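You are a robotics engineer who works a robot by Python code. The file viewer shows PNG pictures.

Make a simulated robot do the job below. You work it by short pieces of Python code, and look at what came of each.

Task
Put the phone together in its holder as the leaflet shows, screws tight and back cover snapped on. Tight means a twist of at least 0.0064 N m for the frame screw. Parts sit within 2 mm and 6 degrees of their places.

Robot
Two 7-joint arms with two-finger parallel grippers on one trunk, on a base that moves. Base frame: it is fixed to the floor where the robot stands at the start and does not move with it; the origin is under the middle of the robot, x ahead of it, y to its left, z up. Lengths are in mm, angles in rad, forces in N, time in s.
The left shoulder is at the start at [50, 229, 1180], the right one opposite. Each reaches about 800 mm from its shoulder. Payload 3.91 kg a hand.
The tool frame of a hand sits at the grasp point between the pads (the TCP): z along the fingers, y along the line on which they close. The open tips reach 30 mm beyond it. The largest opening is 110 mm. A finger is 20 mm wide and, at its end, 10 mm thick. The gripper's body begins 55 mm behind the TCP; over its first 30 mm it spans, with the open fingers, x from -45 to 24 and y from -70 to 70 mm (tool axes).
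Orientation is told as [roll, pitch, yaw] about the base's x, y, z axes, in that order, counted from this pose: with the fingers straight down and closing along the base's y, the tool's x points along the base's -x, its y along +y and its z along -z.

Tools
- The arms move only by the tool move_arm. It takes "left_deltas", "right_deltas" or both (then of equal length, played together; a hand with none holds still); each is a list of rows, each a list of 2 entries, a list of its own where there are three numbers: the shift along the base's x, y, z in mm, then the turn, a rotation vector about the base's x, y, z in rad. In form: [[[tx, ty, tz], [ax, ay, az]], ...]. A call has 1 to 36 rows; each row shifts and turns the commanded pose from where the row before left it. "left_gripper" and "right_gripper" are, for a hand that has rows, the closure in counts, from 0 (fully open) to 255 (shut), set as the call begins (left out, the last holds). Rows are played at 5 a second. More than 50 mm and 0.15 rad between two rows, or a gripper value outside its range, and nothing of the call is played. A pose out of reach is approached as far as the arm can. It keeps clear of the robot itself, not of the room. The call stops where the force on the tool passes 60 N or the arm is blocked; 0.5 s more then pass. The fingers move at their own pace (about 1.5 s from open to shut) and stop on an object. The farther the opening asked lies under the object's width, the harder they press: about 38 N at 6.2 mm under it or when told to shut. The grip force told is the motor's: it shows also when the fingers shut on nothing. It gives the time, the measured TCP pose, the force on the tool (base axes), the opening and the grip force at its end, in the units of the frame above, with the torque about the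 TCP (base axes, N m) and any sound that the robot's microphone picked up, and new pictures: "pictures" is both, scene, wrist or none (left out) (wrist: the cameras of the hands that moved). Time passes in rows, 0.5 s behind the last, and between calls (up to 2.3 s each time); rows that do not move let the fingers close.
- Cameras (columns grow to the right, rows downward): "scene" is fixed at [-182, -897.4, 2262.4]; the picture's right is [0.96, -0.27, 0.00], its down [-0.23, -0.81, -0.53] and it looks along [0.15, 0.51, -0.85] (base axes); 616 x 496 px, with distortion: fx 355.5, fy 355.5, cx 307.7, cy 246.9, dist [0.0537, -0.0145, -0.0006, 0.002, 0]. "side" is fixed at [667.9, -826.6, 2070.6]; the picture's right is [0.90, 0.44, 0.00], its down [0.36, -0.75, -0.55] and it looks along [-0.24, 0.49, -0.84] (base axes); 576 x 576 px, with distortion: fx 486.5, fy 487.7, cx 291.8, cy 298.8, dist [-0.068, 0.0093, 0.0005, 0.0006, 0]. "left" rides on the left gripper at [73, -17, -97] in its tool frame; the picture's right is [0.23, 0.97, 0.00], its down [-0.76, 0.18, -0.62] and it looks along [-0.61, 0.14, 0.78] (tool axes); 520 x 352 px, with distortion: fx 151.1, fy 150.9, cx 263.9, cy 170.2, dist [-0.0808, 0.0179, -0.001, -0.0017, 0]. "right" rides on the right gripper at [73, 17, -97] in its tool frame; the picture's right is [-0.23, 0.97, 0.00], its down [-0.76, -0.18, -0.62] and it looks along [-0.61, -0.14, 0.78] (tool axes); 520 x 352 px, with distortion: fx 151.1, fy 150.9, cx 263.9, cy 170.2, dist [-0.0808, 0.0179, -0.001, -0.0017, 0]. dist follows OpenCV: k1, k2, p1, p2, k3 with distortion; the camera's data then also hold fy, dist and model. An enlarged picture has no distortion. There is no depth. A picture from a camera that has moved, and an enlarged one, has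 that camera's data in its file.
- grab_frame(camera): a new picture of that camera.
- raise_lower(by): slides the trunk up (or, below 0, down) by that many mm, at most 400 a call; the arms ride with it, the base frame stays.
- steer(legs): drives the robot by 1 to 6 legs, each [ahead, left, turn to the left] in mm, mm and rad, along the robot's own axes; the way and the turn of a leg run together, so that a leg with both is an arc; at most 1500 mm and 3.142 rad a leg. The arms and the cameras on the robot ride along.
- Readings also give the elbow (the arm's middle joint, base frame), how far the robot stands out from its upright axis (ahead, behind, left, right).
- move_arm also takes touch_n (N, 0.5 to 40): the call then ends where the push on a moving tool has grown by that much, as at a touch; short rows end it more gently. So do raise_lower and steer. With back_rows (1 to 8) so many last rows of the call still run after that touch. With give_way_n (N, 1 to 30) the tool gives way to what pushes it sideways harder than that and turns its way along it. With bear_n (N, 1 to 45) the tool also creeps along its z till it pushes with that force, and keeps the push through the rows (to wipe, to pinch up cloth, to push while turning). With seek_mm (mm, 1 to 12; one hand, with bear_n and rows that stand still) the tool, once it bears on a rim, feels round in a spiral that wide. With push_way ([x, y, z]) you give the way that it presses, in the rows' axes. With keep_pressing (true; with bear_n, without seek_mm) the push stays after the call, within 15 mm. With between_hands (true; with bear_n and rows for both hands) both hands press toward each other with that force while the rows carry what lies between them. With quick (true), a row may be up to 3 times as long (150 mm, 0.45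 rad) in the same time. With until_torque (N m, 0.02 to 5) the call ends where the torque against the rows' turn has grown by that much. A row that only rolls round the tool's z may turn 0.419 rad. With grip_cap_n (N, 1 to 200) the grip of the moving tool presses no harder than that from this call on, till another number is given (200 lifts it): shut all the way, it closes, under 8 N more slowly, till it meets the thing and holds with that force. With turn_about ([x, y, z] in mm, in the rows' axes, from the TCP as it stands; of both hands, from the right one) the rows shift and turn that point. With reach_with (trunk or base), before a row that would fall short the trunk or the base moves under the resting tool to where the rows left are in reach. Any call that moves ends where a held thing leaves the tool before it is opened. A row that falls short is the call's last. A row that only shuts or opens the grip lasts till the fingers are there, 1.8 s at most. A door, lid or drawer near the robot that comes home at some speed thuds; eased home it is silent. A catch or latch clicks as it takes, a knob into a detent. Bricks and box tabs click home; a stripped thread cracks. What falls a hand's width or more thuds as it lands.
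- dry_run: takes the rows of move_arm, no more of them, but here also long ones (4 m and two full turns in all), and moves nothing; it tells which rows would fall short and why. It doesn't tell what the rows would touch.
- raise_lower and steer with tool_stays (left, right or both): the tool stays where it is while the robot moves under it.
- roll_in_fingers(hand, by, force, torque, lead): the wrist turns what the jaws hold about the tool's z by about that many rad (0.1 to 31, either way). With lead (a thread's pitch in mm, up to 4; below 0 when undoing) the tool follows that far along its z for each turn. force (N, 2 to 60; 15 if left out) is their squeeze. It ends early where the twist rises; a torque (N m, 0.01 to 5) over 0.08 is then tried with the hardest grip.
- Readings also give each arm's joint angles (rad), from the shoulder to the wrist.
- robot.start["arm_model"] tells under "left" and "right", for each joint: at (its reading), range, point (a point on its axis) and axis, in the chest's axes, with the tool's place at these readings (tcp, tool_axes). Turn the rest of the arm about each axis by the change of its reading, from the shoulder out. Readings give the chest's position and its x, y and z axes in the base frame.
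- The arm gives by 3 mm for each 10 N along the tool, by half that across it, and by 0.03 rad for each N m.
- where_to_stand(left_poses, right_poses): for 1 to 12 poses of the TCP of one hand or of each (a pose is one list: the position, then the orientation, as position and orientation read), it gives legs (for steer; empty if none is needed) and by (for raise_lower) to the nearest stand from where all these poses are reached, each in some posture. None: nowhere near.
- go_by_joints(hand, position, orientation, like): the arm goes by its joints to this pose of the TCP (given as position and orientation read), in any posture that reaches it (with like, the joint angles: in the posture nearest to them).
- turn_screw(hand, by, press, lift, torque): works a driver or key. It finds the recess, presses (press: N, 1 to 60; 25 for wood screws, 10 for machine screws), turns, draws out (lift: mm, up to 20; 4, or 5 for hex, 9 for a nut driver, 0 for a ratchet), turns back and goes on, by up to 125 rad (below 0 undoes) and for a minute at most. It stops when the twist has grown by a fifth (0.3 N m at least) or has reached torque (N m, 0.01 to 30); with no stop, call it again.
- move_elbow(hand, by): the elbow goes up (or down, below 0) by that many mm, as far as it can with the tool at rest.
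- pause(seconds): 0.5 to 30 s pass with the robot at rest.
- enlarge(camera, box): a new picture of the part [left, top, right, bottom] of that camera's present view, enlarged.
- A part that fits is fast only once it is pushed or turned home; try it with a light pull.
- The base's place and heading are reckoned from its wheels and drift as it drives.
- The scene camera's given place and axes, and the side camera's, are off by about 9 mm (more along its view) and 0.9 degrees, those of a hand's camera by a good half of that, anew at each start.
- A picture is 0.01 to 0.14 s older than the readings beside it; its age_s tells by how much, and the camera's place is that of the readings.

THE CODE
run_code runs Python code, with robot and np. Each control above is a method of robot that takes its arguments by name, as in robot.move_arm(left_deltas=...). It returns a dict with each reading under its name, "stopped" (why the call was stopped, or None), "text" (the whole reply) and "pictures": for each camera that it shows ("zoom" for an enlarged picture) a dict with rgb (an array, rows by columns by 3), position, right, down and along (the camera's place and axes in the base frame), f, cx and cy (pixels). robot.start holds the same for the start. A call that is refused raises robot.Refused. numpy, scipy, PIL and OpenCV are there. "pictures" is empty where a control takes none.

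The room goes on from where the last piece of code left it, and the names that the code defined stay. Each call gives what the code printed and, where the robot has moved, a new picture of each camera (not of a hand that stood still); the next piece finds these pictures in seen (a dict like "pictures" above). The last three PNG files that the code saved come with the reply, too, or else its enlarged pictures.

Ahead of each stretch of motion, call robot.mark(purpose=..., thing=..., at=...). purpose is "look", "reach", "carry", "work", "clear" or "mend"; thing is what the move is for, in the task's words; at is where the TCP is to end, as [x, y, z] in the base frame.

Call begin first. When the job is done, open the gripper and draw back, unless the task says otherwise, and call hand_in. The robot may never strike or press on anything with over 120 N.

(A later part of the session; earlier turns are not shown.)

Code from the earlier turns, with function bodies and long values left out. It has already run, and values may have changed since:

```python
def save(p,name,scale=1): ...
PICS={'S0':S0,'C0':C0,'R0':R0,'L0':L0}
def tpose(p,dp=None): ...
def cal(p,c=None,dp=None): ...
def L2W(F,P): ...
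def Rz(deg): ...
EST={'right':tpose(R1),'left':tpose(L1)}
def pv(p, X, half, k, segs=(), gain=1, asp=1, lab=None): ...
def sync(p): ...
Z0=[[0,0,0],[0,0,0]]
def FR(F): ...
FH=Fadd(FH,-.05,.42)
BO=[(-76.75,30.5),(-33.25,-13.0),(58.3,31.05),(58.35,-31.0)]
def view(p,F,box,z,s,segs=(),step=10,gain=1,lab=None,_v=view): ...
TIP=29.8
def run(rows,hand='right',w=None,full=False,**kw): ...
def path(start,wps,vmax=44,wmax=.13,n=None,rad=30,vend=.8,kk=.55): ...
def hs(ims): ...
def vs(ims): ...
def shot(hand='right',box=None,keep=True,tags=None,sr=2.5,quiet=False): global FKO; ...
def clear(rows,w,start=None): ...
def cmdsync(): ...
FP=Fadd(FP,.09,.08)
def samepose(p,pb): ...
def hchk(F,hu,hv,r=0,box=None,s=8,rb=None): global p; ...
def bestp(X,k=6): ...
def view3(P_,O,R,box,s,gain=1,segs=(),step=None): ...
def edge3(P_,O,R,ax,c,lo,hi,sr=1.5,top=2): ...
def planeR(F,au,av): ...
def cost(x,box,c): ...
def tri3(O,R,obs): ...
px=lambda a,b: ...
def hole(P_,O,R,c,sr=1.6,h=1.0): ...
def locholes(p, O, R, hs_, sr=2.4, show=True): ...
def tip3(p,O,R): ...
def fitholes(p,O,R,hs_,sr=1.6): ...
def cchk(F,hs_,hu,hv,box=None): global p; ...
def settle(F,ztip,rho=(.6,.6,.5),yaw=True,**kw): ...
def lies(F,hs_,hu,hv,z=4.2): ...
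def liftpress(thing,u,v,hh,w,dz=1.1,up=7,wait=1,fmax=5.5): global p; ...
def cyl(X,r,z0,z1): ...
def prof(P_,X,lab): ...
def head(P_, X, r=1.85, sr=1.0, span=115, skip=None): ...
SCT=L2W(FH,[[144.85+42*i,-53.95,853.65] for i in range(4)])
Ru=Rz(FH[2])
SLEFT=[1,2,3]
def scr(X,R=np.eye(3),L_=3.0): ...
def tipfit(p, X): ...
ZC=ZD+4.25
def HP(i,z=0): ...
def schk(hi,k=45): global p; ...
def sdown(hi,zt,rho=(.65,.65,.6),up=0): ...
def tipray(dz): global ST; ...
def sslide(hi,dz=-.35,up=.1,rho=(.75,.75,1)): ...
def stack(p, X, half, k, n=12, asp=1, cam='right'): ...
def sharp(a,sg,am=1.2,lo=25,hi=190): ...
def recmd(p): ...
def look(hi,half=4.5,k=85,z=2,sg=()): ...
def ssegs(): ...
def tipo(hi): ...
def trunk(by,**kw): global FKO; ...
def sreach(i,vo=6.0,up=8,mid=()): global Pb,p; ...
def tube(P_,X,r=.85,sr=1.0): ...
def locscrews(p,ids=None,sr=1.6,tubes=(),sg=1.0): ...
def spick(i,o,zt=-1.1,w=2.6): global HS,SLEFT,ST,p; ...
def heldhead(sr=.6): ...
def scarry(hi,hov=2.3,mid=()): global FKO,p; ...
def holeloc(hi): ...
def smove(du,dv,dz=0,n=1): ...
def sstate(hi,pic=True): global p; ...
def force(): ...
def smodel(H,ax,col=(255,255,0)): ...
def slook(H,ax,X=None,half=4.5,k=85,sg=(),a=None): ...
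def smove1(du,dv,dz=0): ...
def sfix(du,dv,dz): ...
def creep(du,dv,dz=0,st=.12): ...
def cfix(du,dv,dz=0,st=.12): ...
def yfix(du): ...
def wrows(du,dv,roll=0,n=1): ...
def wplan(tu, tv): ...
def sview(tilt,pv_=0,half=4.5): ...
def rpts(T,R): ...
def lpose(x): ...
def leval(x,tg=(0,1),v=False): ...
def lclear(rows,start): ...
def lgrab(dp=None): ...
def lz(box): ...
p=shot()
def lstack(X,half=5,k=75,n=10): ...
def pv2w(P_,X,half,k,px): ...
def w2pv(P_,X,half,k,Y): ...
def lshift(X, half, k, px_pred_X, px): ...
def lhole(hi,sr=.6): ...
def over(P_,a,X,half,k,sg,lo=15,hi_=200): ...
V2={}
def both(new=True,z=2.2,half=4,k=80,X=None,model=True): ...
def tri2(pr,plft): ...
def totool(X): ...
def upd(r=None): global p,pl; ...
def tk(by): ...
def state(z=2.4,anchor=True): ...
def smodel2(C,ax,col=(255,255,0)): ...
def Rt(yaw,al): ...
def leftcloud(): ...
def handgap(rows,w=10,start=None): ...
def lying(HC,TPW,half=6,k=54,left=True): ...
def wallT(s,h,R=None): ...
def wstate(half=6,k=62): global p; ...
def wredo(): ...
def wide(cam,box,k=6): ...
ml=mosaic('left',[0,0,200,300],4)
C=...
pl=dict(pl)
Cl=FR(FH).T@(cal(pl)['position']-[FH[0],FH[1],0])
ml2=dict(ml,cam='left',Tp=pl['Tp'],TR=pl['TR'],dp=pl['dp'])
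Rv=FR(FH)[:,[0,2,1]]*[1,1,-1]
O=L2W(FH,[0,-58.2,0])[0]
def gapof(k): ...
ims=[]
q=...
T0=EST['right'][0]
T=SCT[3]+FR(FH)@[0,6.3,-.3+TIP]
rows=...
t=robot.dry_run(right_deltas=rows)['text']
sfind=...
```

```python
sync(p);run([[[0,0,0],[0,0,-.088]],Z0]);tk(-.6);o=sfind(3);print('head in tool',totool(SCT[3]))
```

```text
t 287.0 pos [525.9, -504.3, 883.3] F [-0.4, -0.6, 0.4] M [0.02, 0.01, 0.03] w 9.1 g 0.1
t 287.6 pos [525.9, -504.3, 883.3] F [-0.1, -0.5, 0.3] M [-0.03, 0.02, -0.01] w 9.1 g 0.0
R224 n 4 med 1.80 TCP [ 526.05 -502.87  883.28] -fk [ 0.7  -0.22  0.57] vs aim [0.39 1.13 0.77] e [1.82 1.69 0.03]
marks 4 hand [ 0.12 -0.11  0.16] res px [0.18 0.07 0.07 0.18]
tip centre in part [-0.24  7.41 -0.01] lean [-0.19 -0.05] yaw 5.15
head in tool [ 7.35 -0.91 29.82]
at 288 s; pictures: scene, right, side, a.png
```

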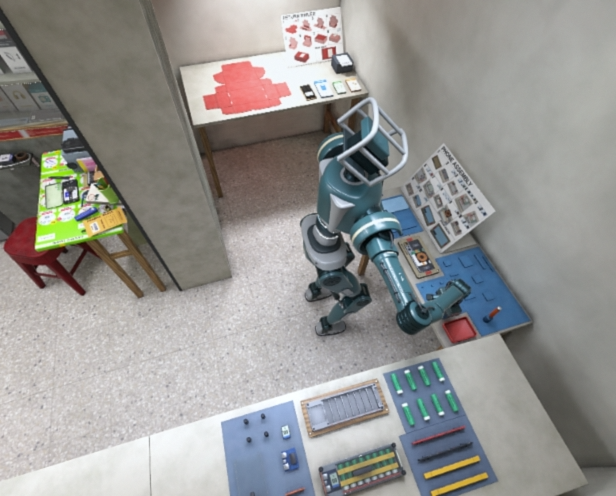

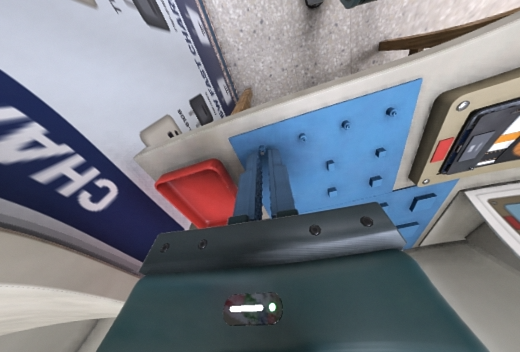

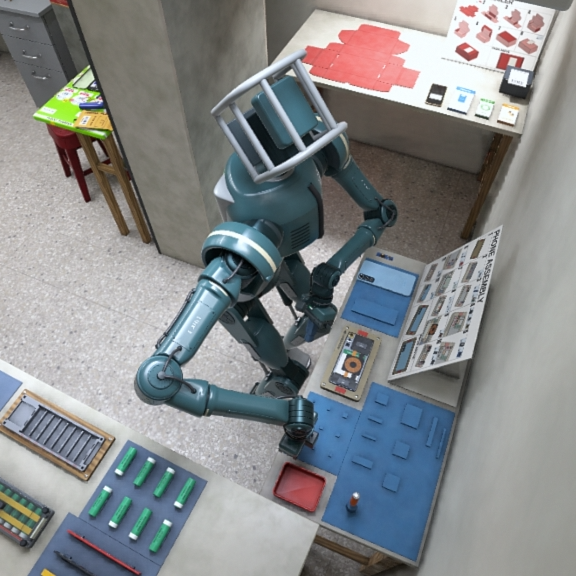

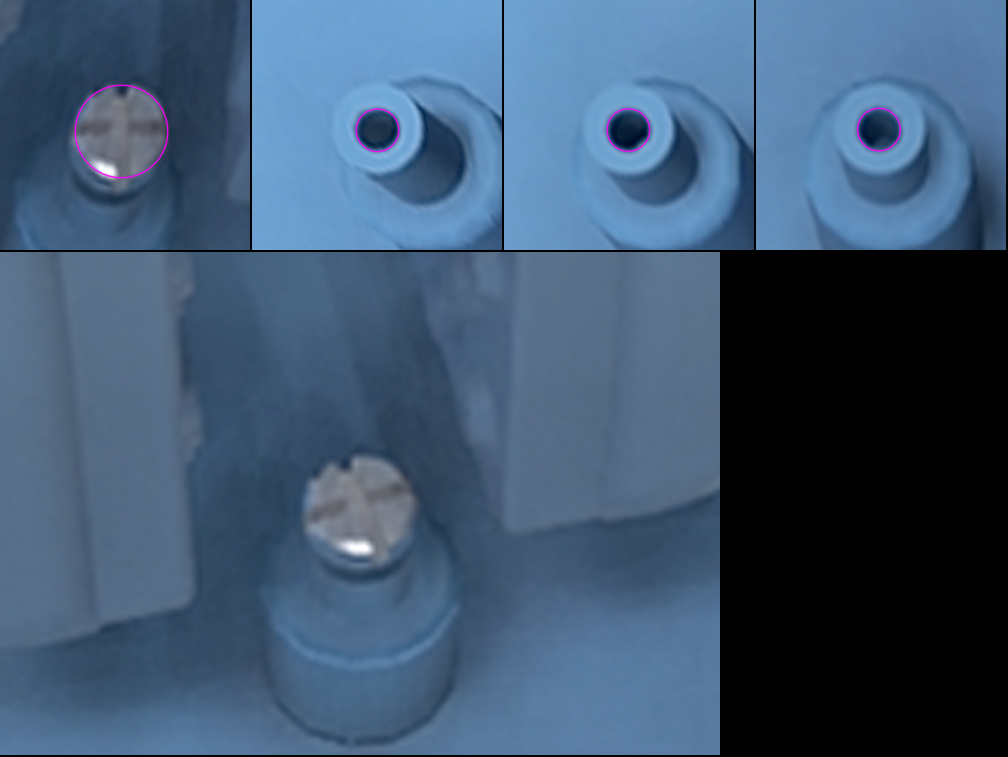

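```python
tk(-.9);sync(p);run([[[0,0,0],[0,0,.14]],Z0]);o=sfind(3);print('head in tool',totool(SCT[3]))
```

```text
t 288.1 pos [524.9, -503.9, 882.8] F [0.9, -0.6, 1.2] M [0.01, 0.02, 0.02] w 9.1 g 0.1
t 288.7 pos [524.8, -503.8, 882.7] F [-0.6, 0.6, 0.6] M [0.01, -0.03, 0.03] w 9.1 g 0.1
R225 n 3 med 1.57 TCP [ 526.32 -502.42  882.03] -fk [0.7  0.   0.71] vs aim [ 0.16  0.55 -1.41] e [ 2.1   2.13 -0.32]
marks 4 hand [-0.24 -0.41  0.4 ] res px [0.05 0.11 0.06 0.1 ]
tip centre in part [-0.37  7.35 -1.03] lean [-0.14 -0.08] yaw -3.00
head in tool [ 7.36  0.01 28.79]
at 289 s; pictures: scene, right, side, a.png
```

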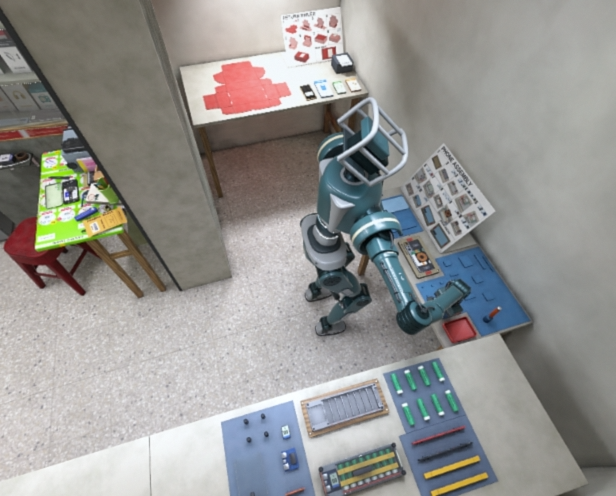

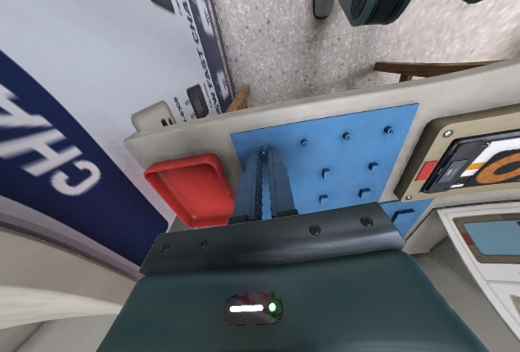

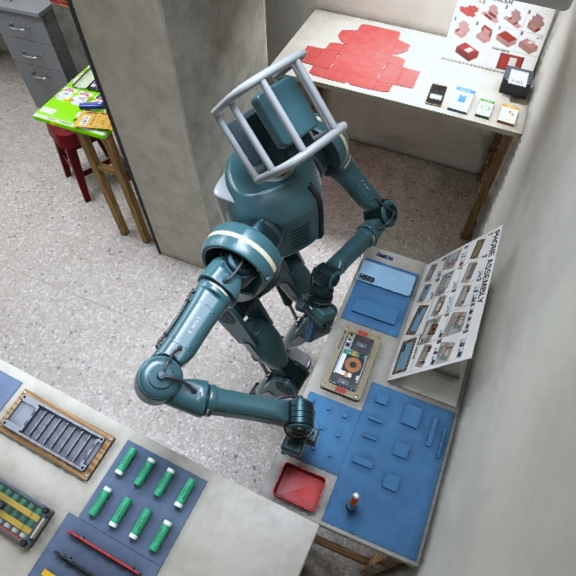

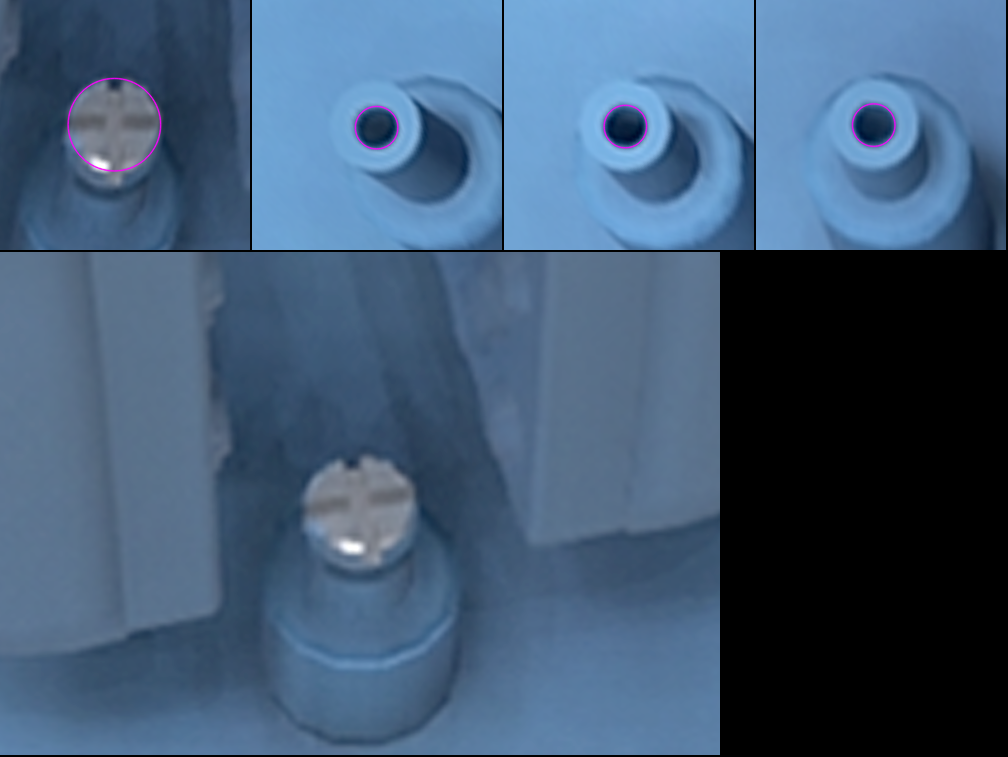

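```python
HS=totool(SCT[3]);HS[1]=.15;ST=HS+[0,0,4.45]
sync(p);r=run([Z0],w=2.6)
if r['right_grip_force']<8:
    SLEFT=[];robot.mark(purpose='carry',thing='screw',at=(tpose(p)[0]+[0,0,6]).tolist());tk(6)
p=shot();locscrews(p,tubes=[0,1,2])
T_,R_=tpose(p);save(slook(T_+R_@HS,R_@(ST-HS))[0],'a.png')
```

```text
t 289.2 pos [524.8, -503.8, 882.8] F [0.19, -0.2, 0.21] M [0.02, 0.01, -0.01] w 3.2 g 6.0
t 290.0 pos [524.3, -503.2, 888.6] F [0.3, 0.2, 0.5] M [-0.02, 0.03, -0.01] w 3.8 g 6.0
R226 n 3 med 1.90 TCP [ 525.61 -502.91  888.23] -fk [ 0.37 -0.33 -0.16] vs aim [-0.47 -0.07 -0.19] e [ 1.38  1.64 -0.12]
marks 3 hand [ 0.29  0.11 -0.29] res px [0.02 0.01 0.01]
at 290 s; pictures: scene, right, left, side, a.png
```

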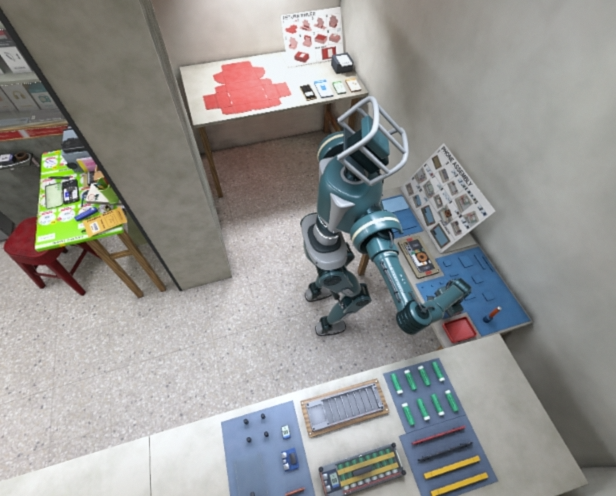

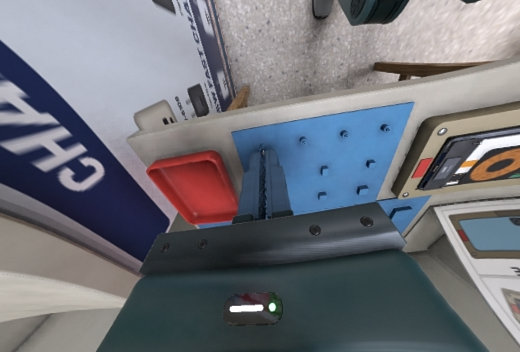

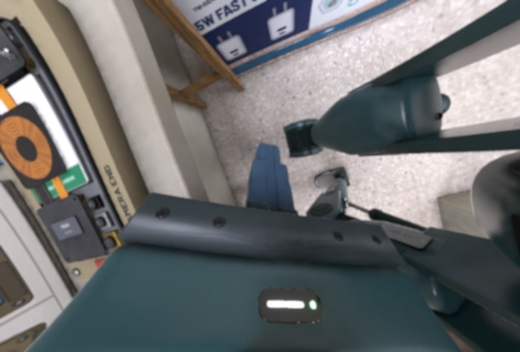

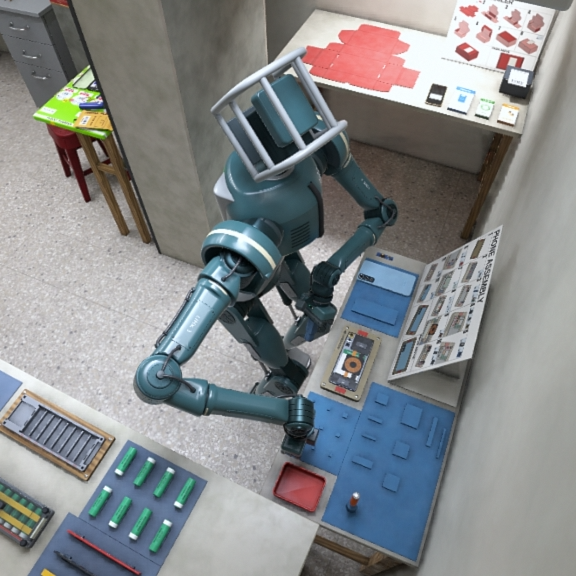

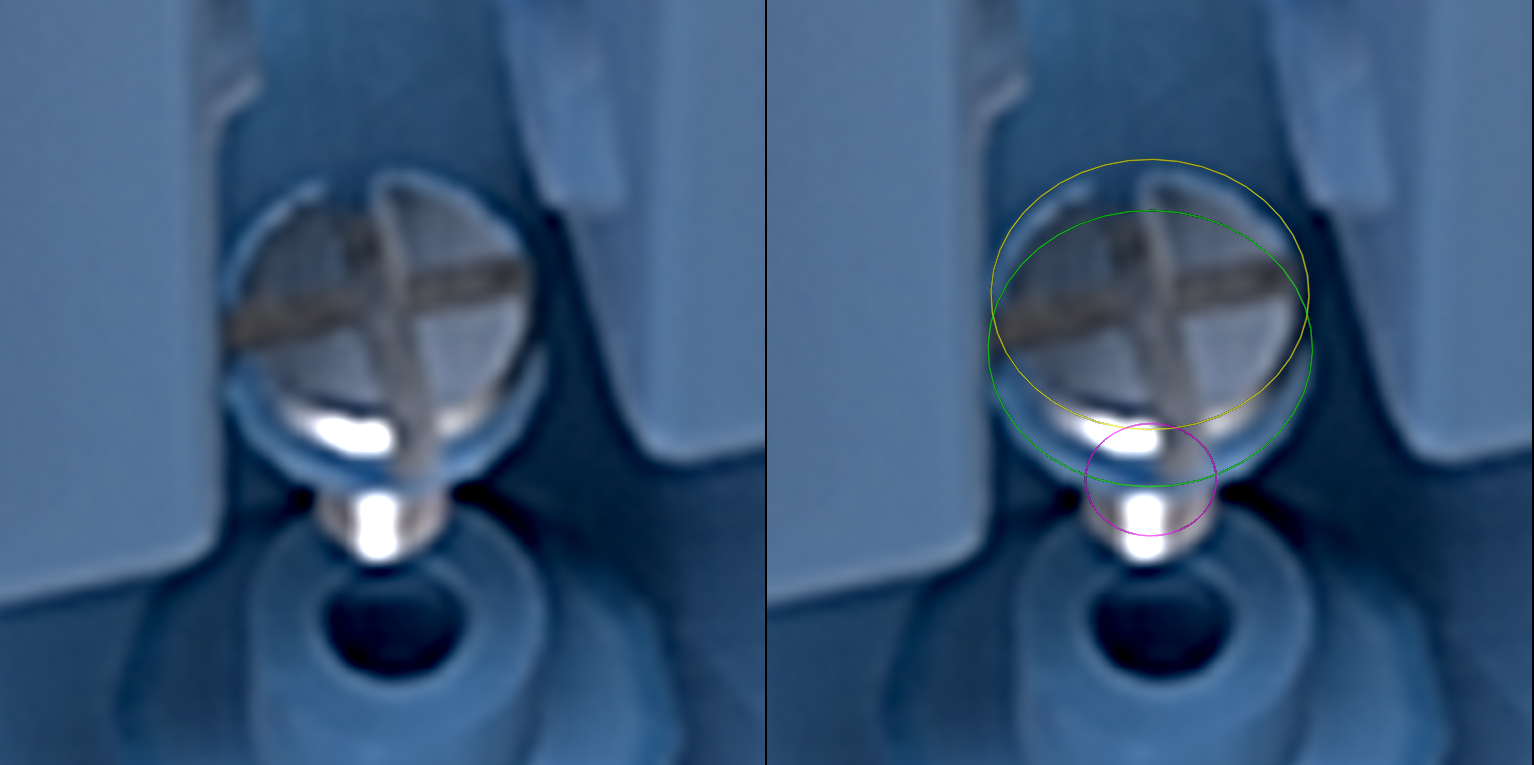

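```python
HS=HS+[.05,.05,.2];ST=HS+[.1,0.03,4.45]
recmd(p);hi=1;cmdsync();T0=EST['right'][0];T=HP(hi,2.8)-Ru@ST;zt=T[2]+9
rows=path(EST['right'],[([T0[0],T0[1]+4,zt],None),([T[0]-1,T[1]-4,zt],Ru),(T,None)],rad=10,vmax=34,n=1);handgap(rows,4)
robot.mark(purpose='carry',thing='screw',at=(T-[0,0,4.3]).tolist());run(rows)
upd();X=HP(hi,2);a=lstack(X,9,40);save(sharp(a,5,.8,10,150).astype(np.uint8),'a.png');print(w2pv(pl,X,9,40,HP(hi)));o=tipo(hi)
```

```text
gap to left arm [99. 99. 99. 99. 99. 99. 99. 90. 71. 59. 49. 39. 36. 35. 34. 34.]
t 293.2 pos [552.1, -198.1, 900.6] F [-0.5, 0.6, -0.2] M [0.02, 0.01, -0.02] w 3.8 g 5.9
R227 n 31 med 0.11 TCP [ 553.13 -197.02  899.98] -fk [ 0.59 -0.17 -1.33] vs aim [0.23 0.82 1.51] e [0.98 2.07 0.81]
[[360.   433.22]]
tip vs hole [-0.96  0.33  4.3 ]
at 293 s; pictures: scene, right, side, a.png
```

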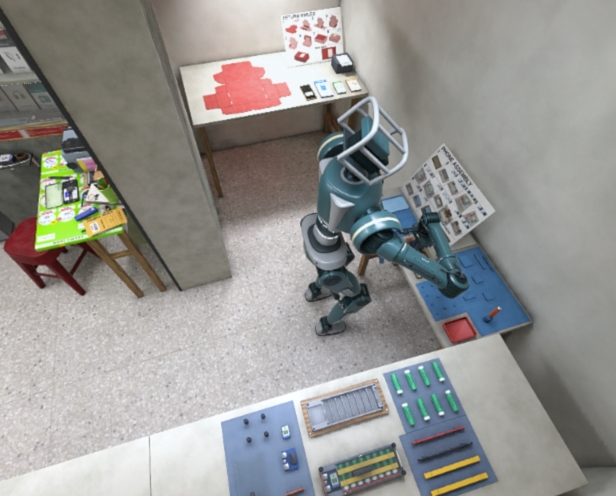

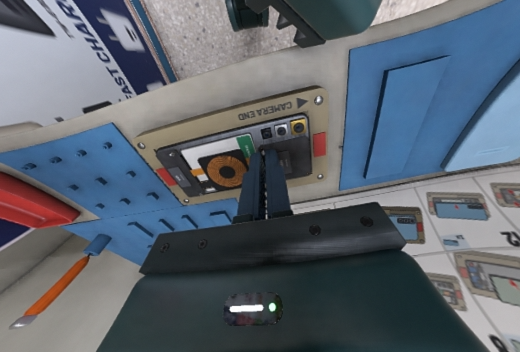

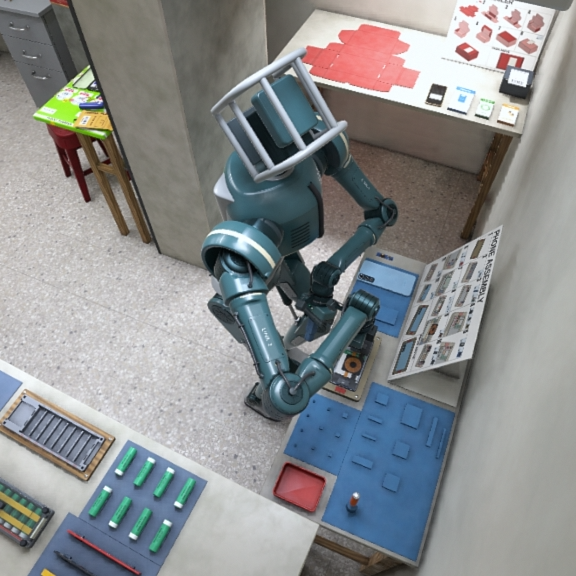

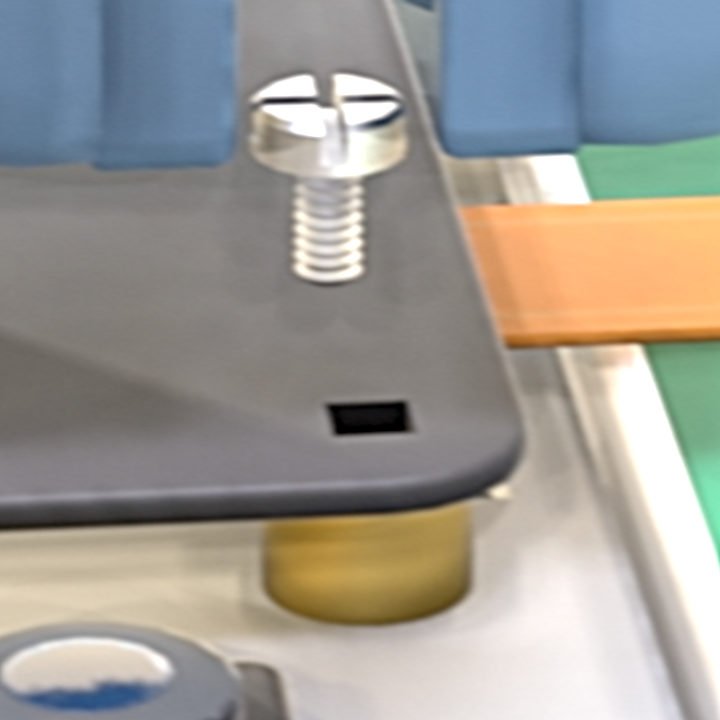

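```python
lshift(X,9,40,HP(hi),(370,418));lhole(hi,.3);both(z=4,half=5,k=64)
```

```text
left anchor shift 0.0 -0.016666666666666666 42.5
at 293 s; pictures: a.png
```

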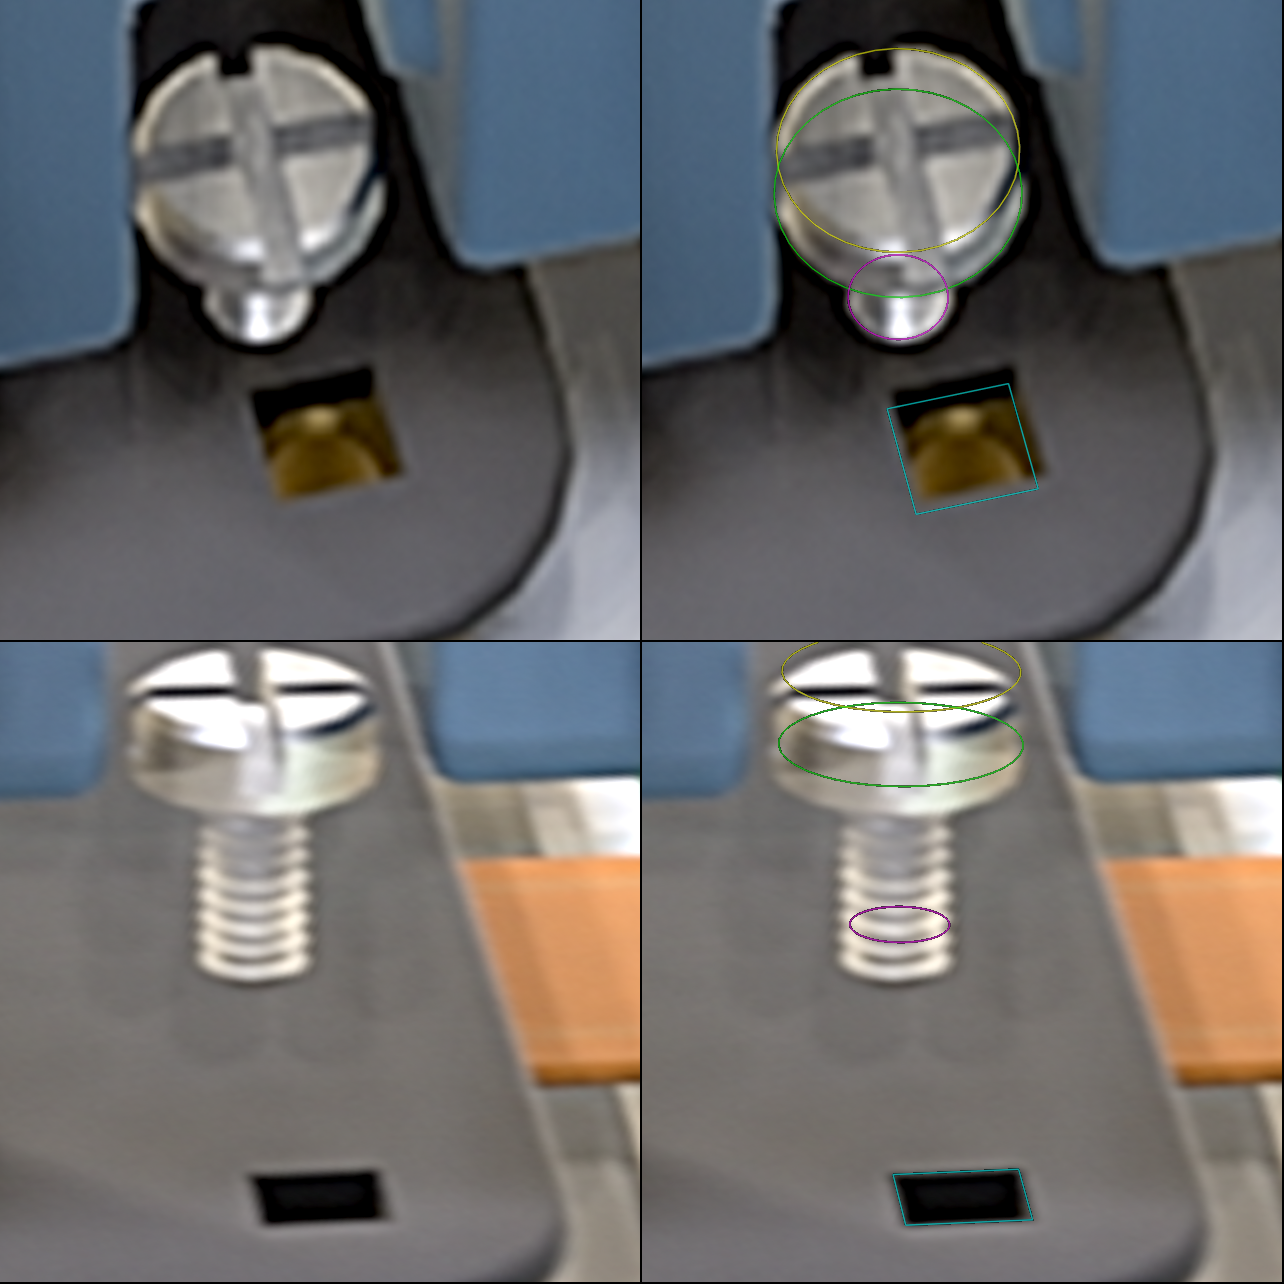

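```python
Y=pv2w(p,V2['X'],5,64,(328,434));C=cal(p)['position'];Y=C+(Y-C)*(ZC-C[2])/(Y[2]-C[2]);dB=FR(FP).T@(Y-HP(1));print(dB)
yl=[pv2w(pl,V2['X'],5,64,px) for px in((253,328),(254,48))];yr=[pv2w(p,V2['X'],5,64,px) for px in((259,312),(257,148))]
BO=np.array(BO,float);BO[1]+=dB[:2];sh=FR(FP)@dB;pl['dp'][:3]+=sh
def triw(a,b):
    A=np.zeros((3,3));B=np.zeros(3)
    for P_,Y in((p,a),(pl,b)):
        C=cal(P_)['position'];d=(Y-C)/np.linalg.norm(Y-C);M=np.eye(3)-np.outer(d,d);A+=M;B+=M@C
    return np.linalg.solve(A,B)
tp=triw(yr[0],yl[0]+sh);hd=triw(yr[1],yl[1]+sh);print(FR(FP).T@(tp-HP(1)),FR(FP).T@(hd-HP(1)))
ST=totool(tp);HS=totool(hd);print(HS,ST)
def smodel(H,ax,col=(255,255,0)):
    L=np.linalg.norm(ax);ax=np.array(ax,float)/L;a=np.cross(ax,[0,1,0.1]);a/=np.linalg.norm(a);b=np.cross(ax,a);t=np.linspace(0,2*np.pi,41)
    c=lambda s,r:H+s*ax+r*(np.cos(t)[:,None]*a+np.sin(t)[:,None]*b)
    return [(c(0,1.8),col),(c(1.25,1.9),(0,255,0)),(c(L,.65),(255,0,255))]
both(z=4,half=5,k=64)
```

```text
[0.19 0.23 0.  ]
[-1.04  0.25  3.8 ] [-1.01  0.4   8.44]
[ 7.21  0.11 29.3 ] [ 7.36  0.13 33.93]
at 293 s; pictures: a.png
```

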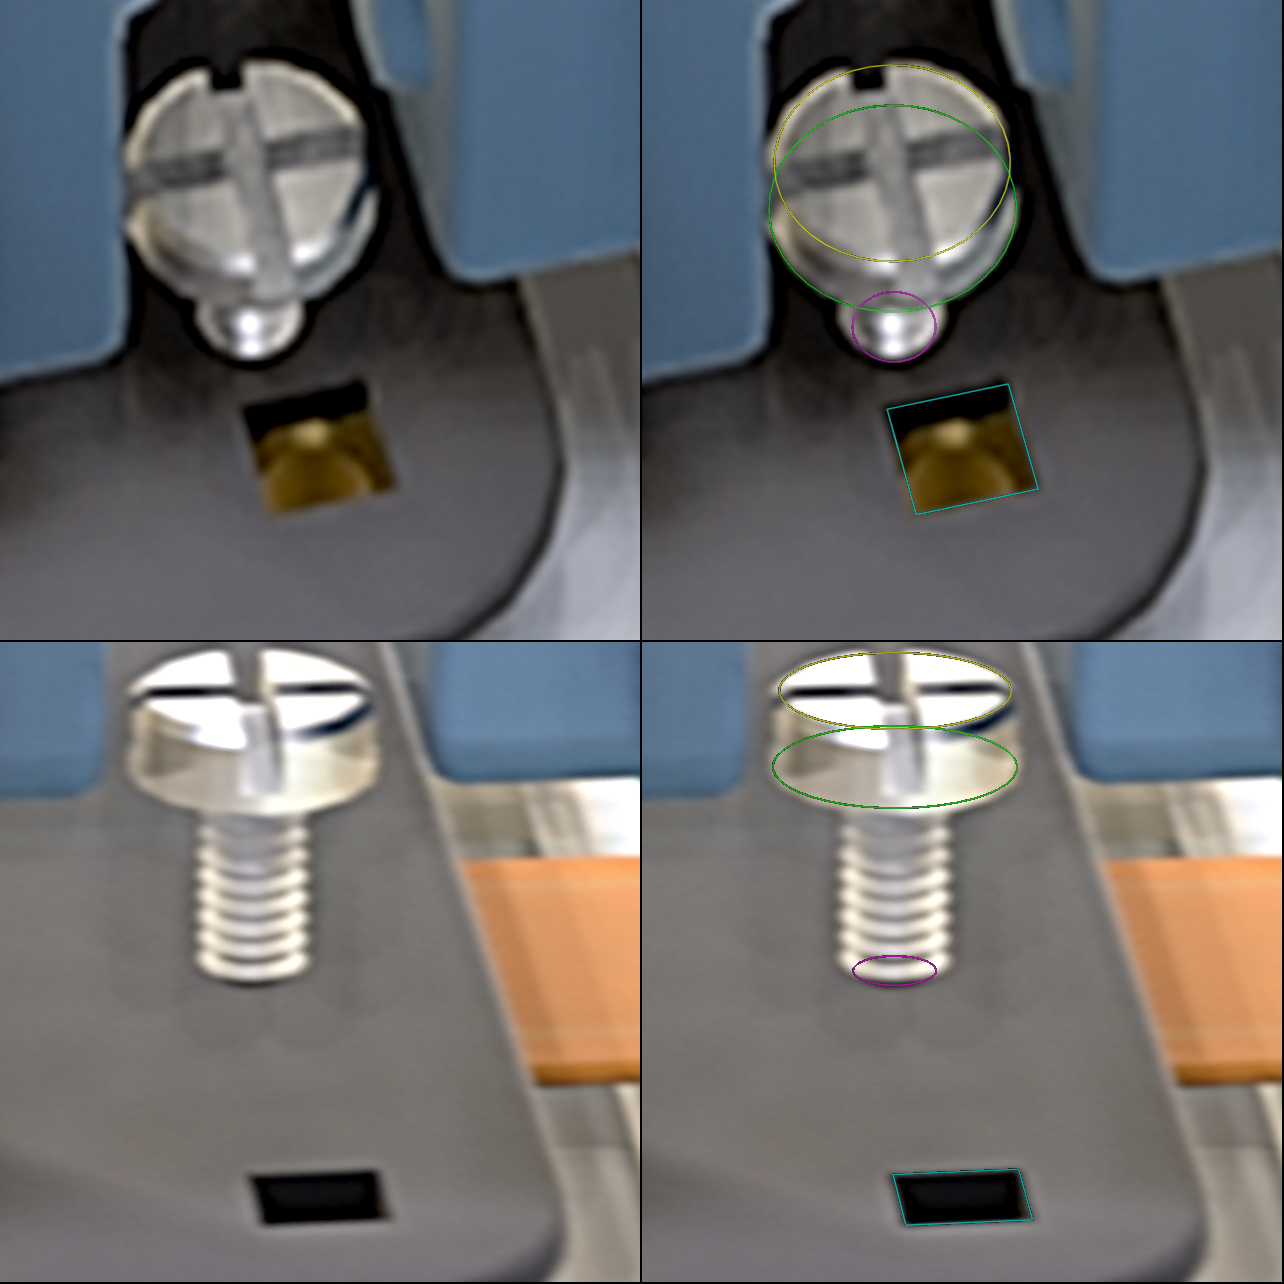

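```python
th,dv=wplan(0,0);print(th,dv);tk(-2.2);sync(p);run(wrows(0,dv,th,2)+[Z0]);o=state(z=2.5)
```

```text
0.14255597746595675 -0.2885371698108967
t 293.8 pos [552.9, -196.4, 897.7] F [0.1, -0.3, -0.6] M [-0.01, 0.01, -0.01] w 3.8 g 6.3
t 294.6 pos [551.0, -198.0, 896.7] F [0.2, 0.2, 0.1] M [-0.01, 0.01, 0.0] w 3.8 g 5.5
   (estimate reset to the reading)
R228 n 27 med 0.15 TCP [ 552.22 -197.38  897.83] -fk [ 0.22 -0.02  1.49] vs aim [1.22 0.62 1.13] e [0.31 1.73 0.86]
left anchor shift -0.08333333333333333 -0.23333333333333334 38.5
tip vs hole [ 0.3  -0.6   1.64]
at 295 s; pictures: scene, right, side, a.png
```

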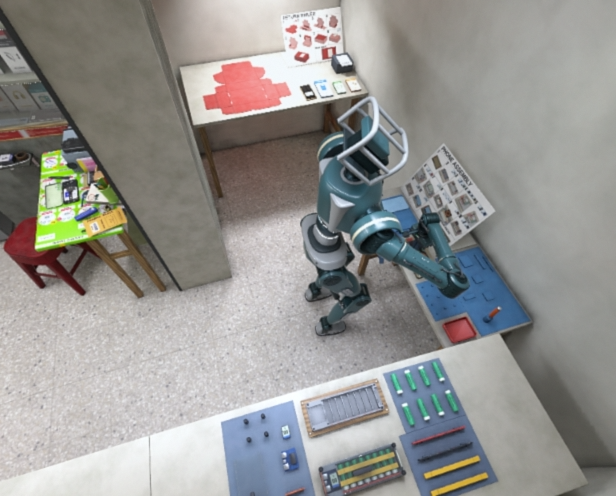

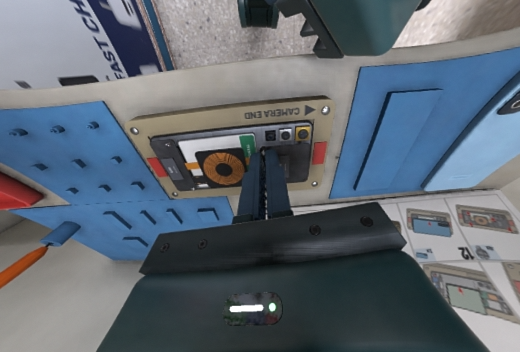

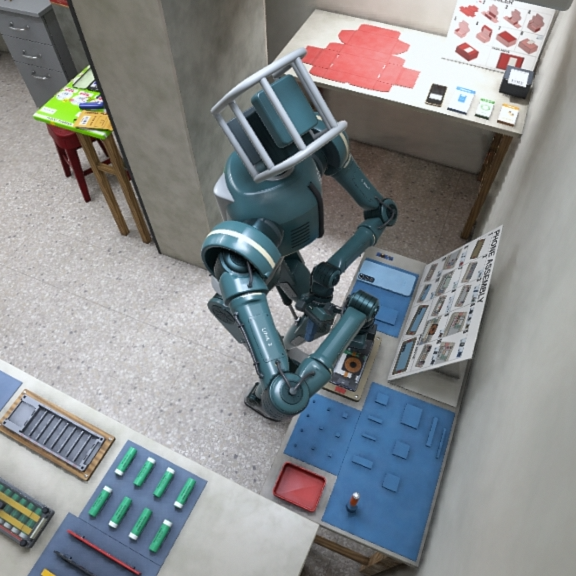

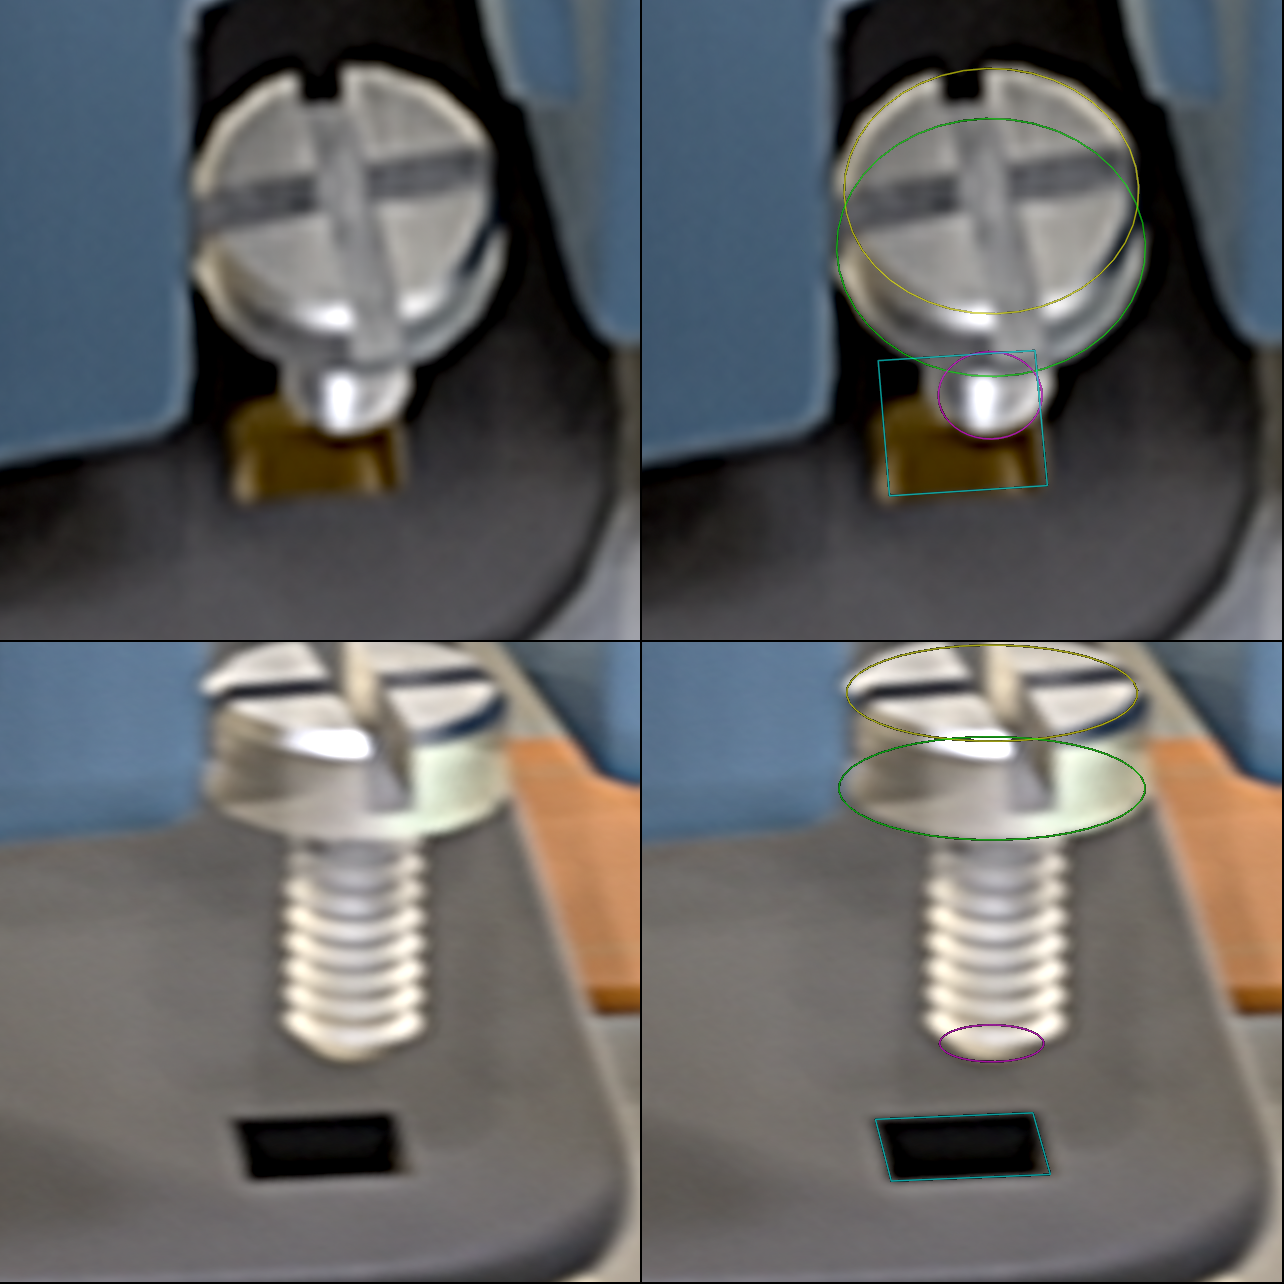

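```python
th,dv=wplan(-.05,-.12);print(th,dv);sync(p);run(wrows(0,dv,th,1)+[Z0]);o=state(z=2.5)
```

```text
-0.04883652727963545 0.5063662656438829
t 295.2 pos [551.2, -198.0, 896.9] F [0.1, 0.2, -0.4] M [0.02, 0.03, 0.01] w 3.8 g 6.2
R229 n 28 med 0.14 TCP [ 552.32 -197.41  898.11] -fk [-0.05 -0.04  0.87] vs aim [-0.32 -0.05  0.29] e [-0.01  1.68  1.14]
left anchor shift 0.0 0.05 39.5
tip vs hole [-0.03 -0.48  1.92]
at 295 s; pictures: scene, right, side, a.png
```

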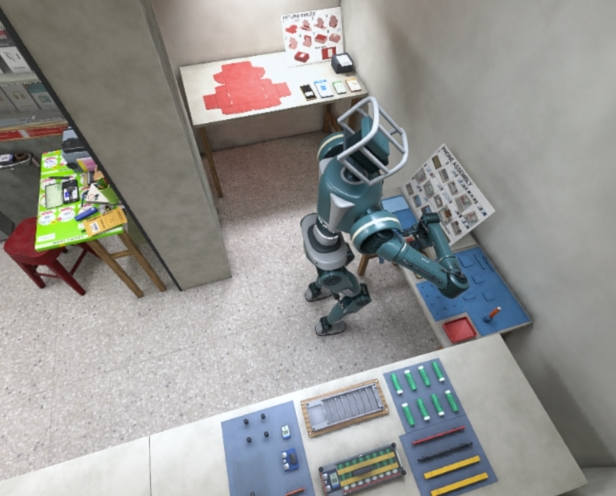

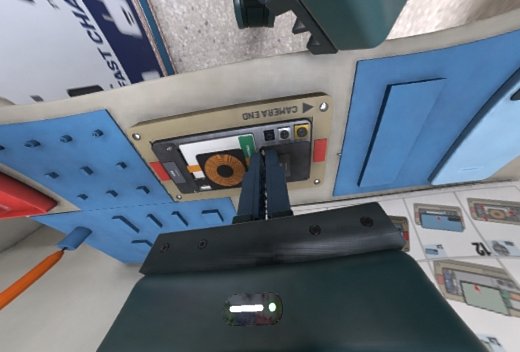

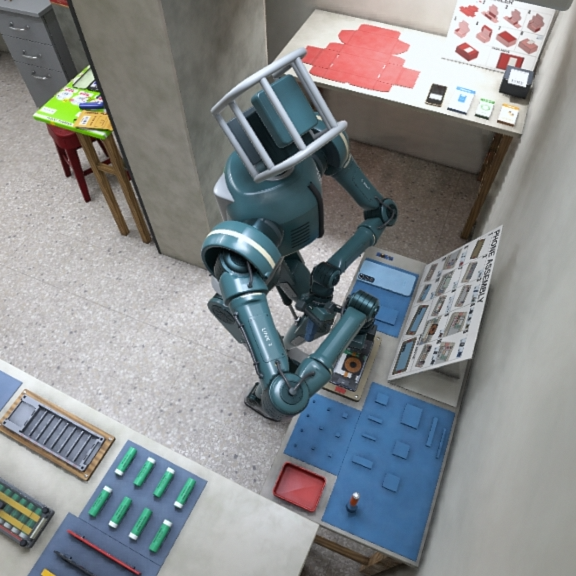

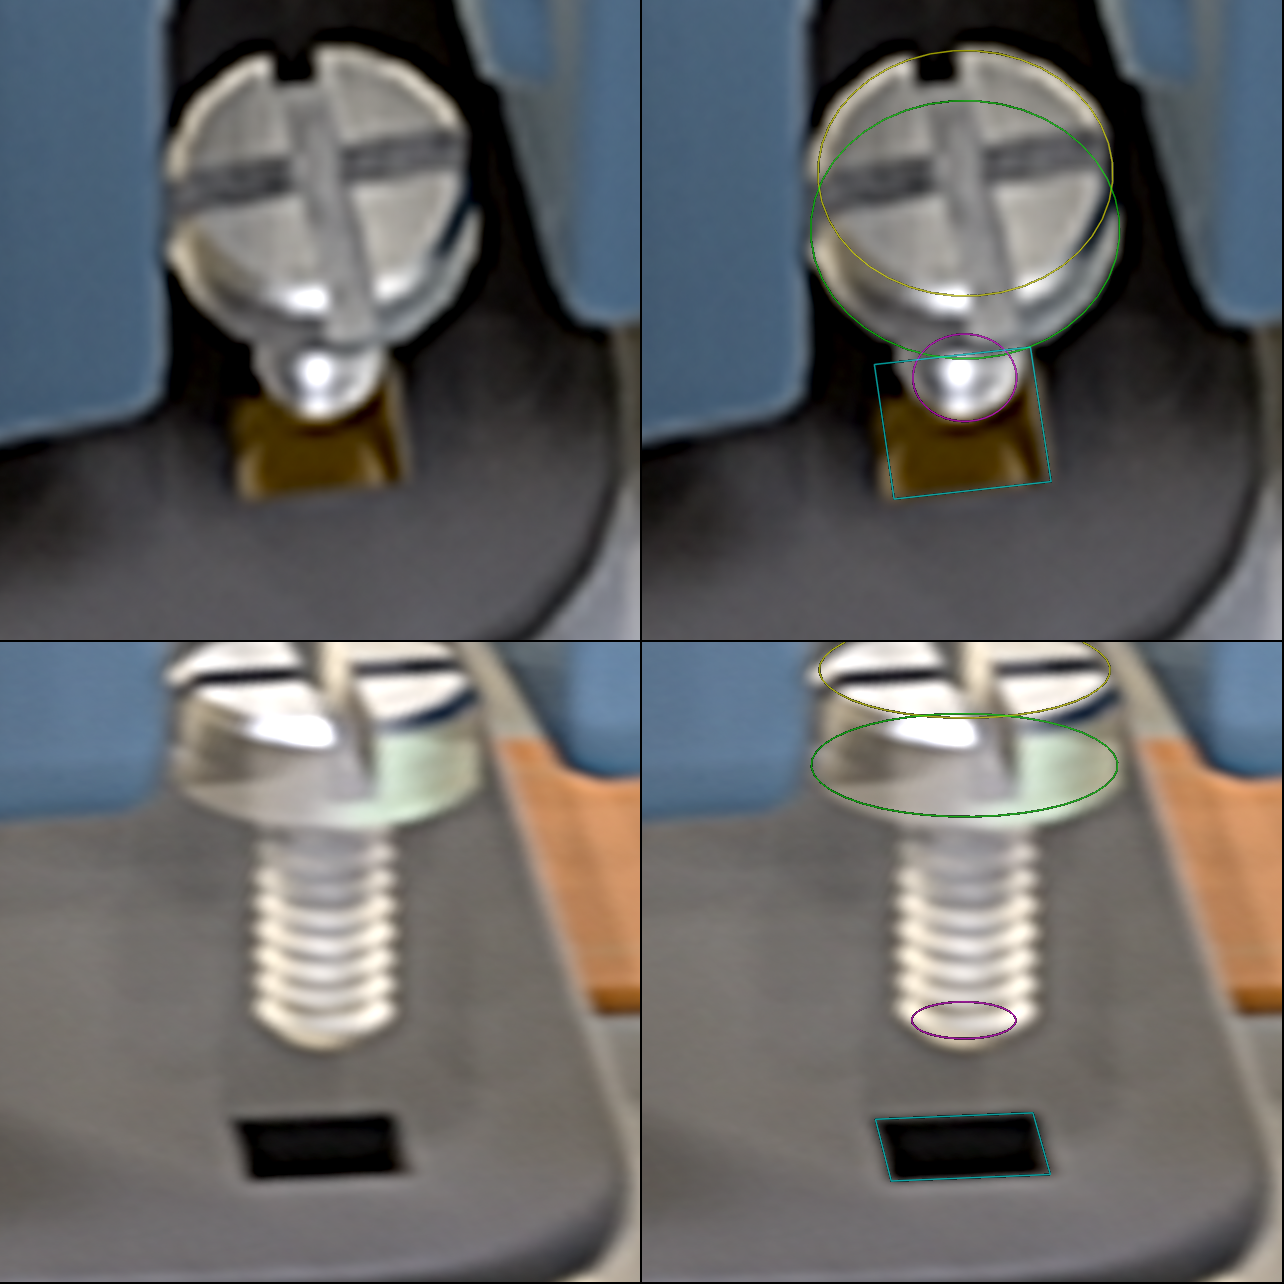

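```python
sync(p);run(wrows(0,.33,0,1)+[Z0]);o=state(z=2.5)
```

```text
t 295.6 pos [552.3, -198.7, 898.0] F [0.5, -0.3, 0.3] M [-0.02, 0.0, -0.03] w 3.8 g 5.7
R230 n 27 med 0.13 TCP [ 553.14 -197.66  898.  ] -fk [-0.16 -0.37  0.1 ] vs aim [ 0.53 -0.26 -0.12] e [0.52 1.42 1.03]
left anchor shift -0.016666666666666666 0.03333333333333333 40.0
tip vs hole [0.25 0.3  1.81]
at 296 s; pictures: scene, side, a.png
```

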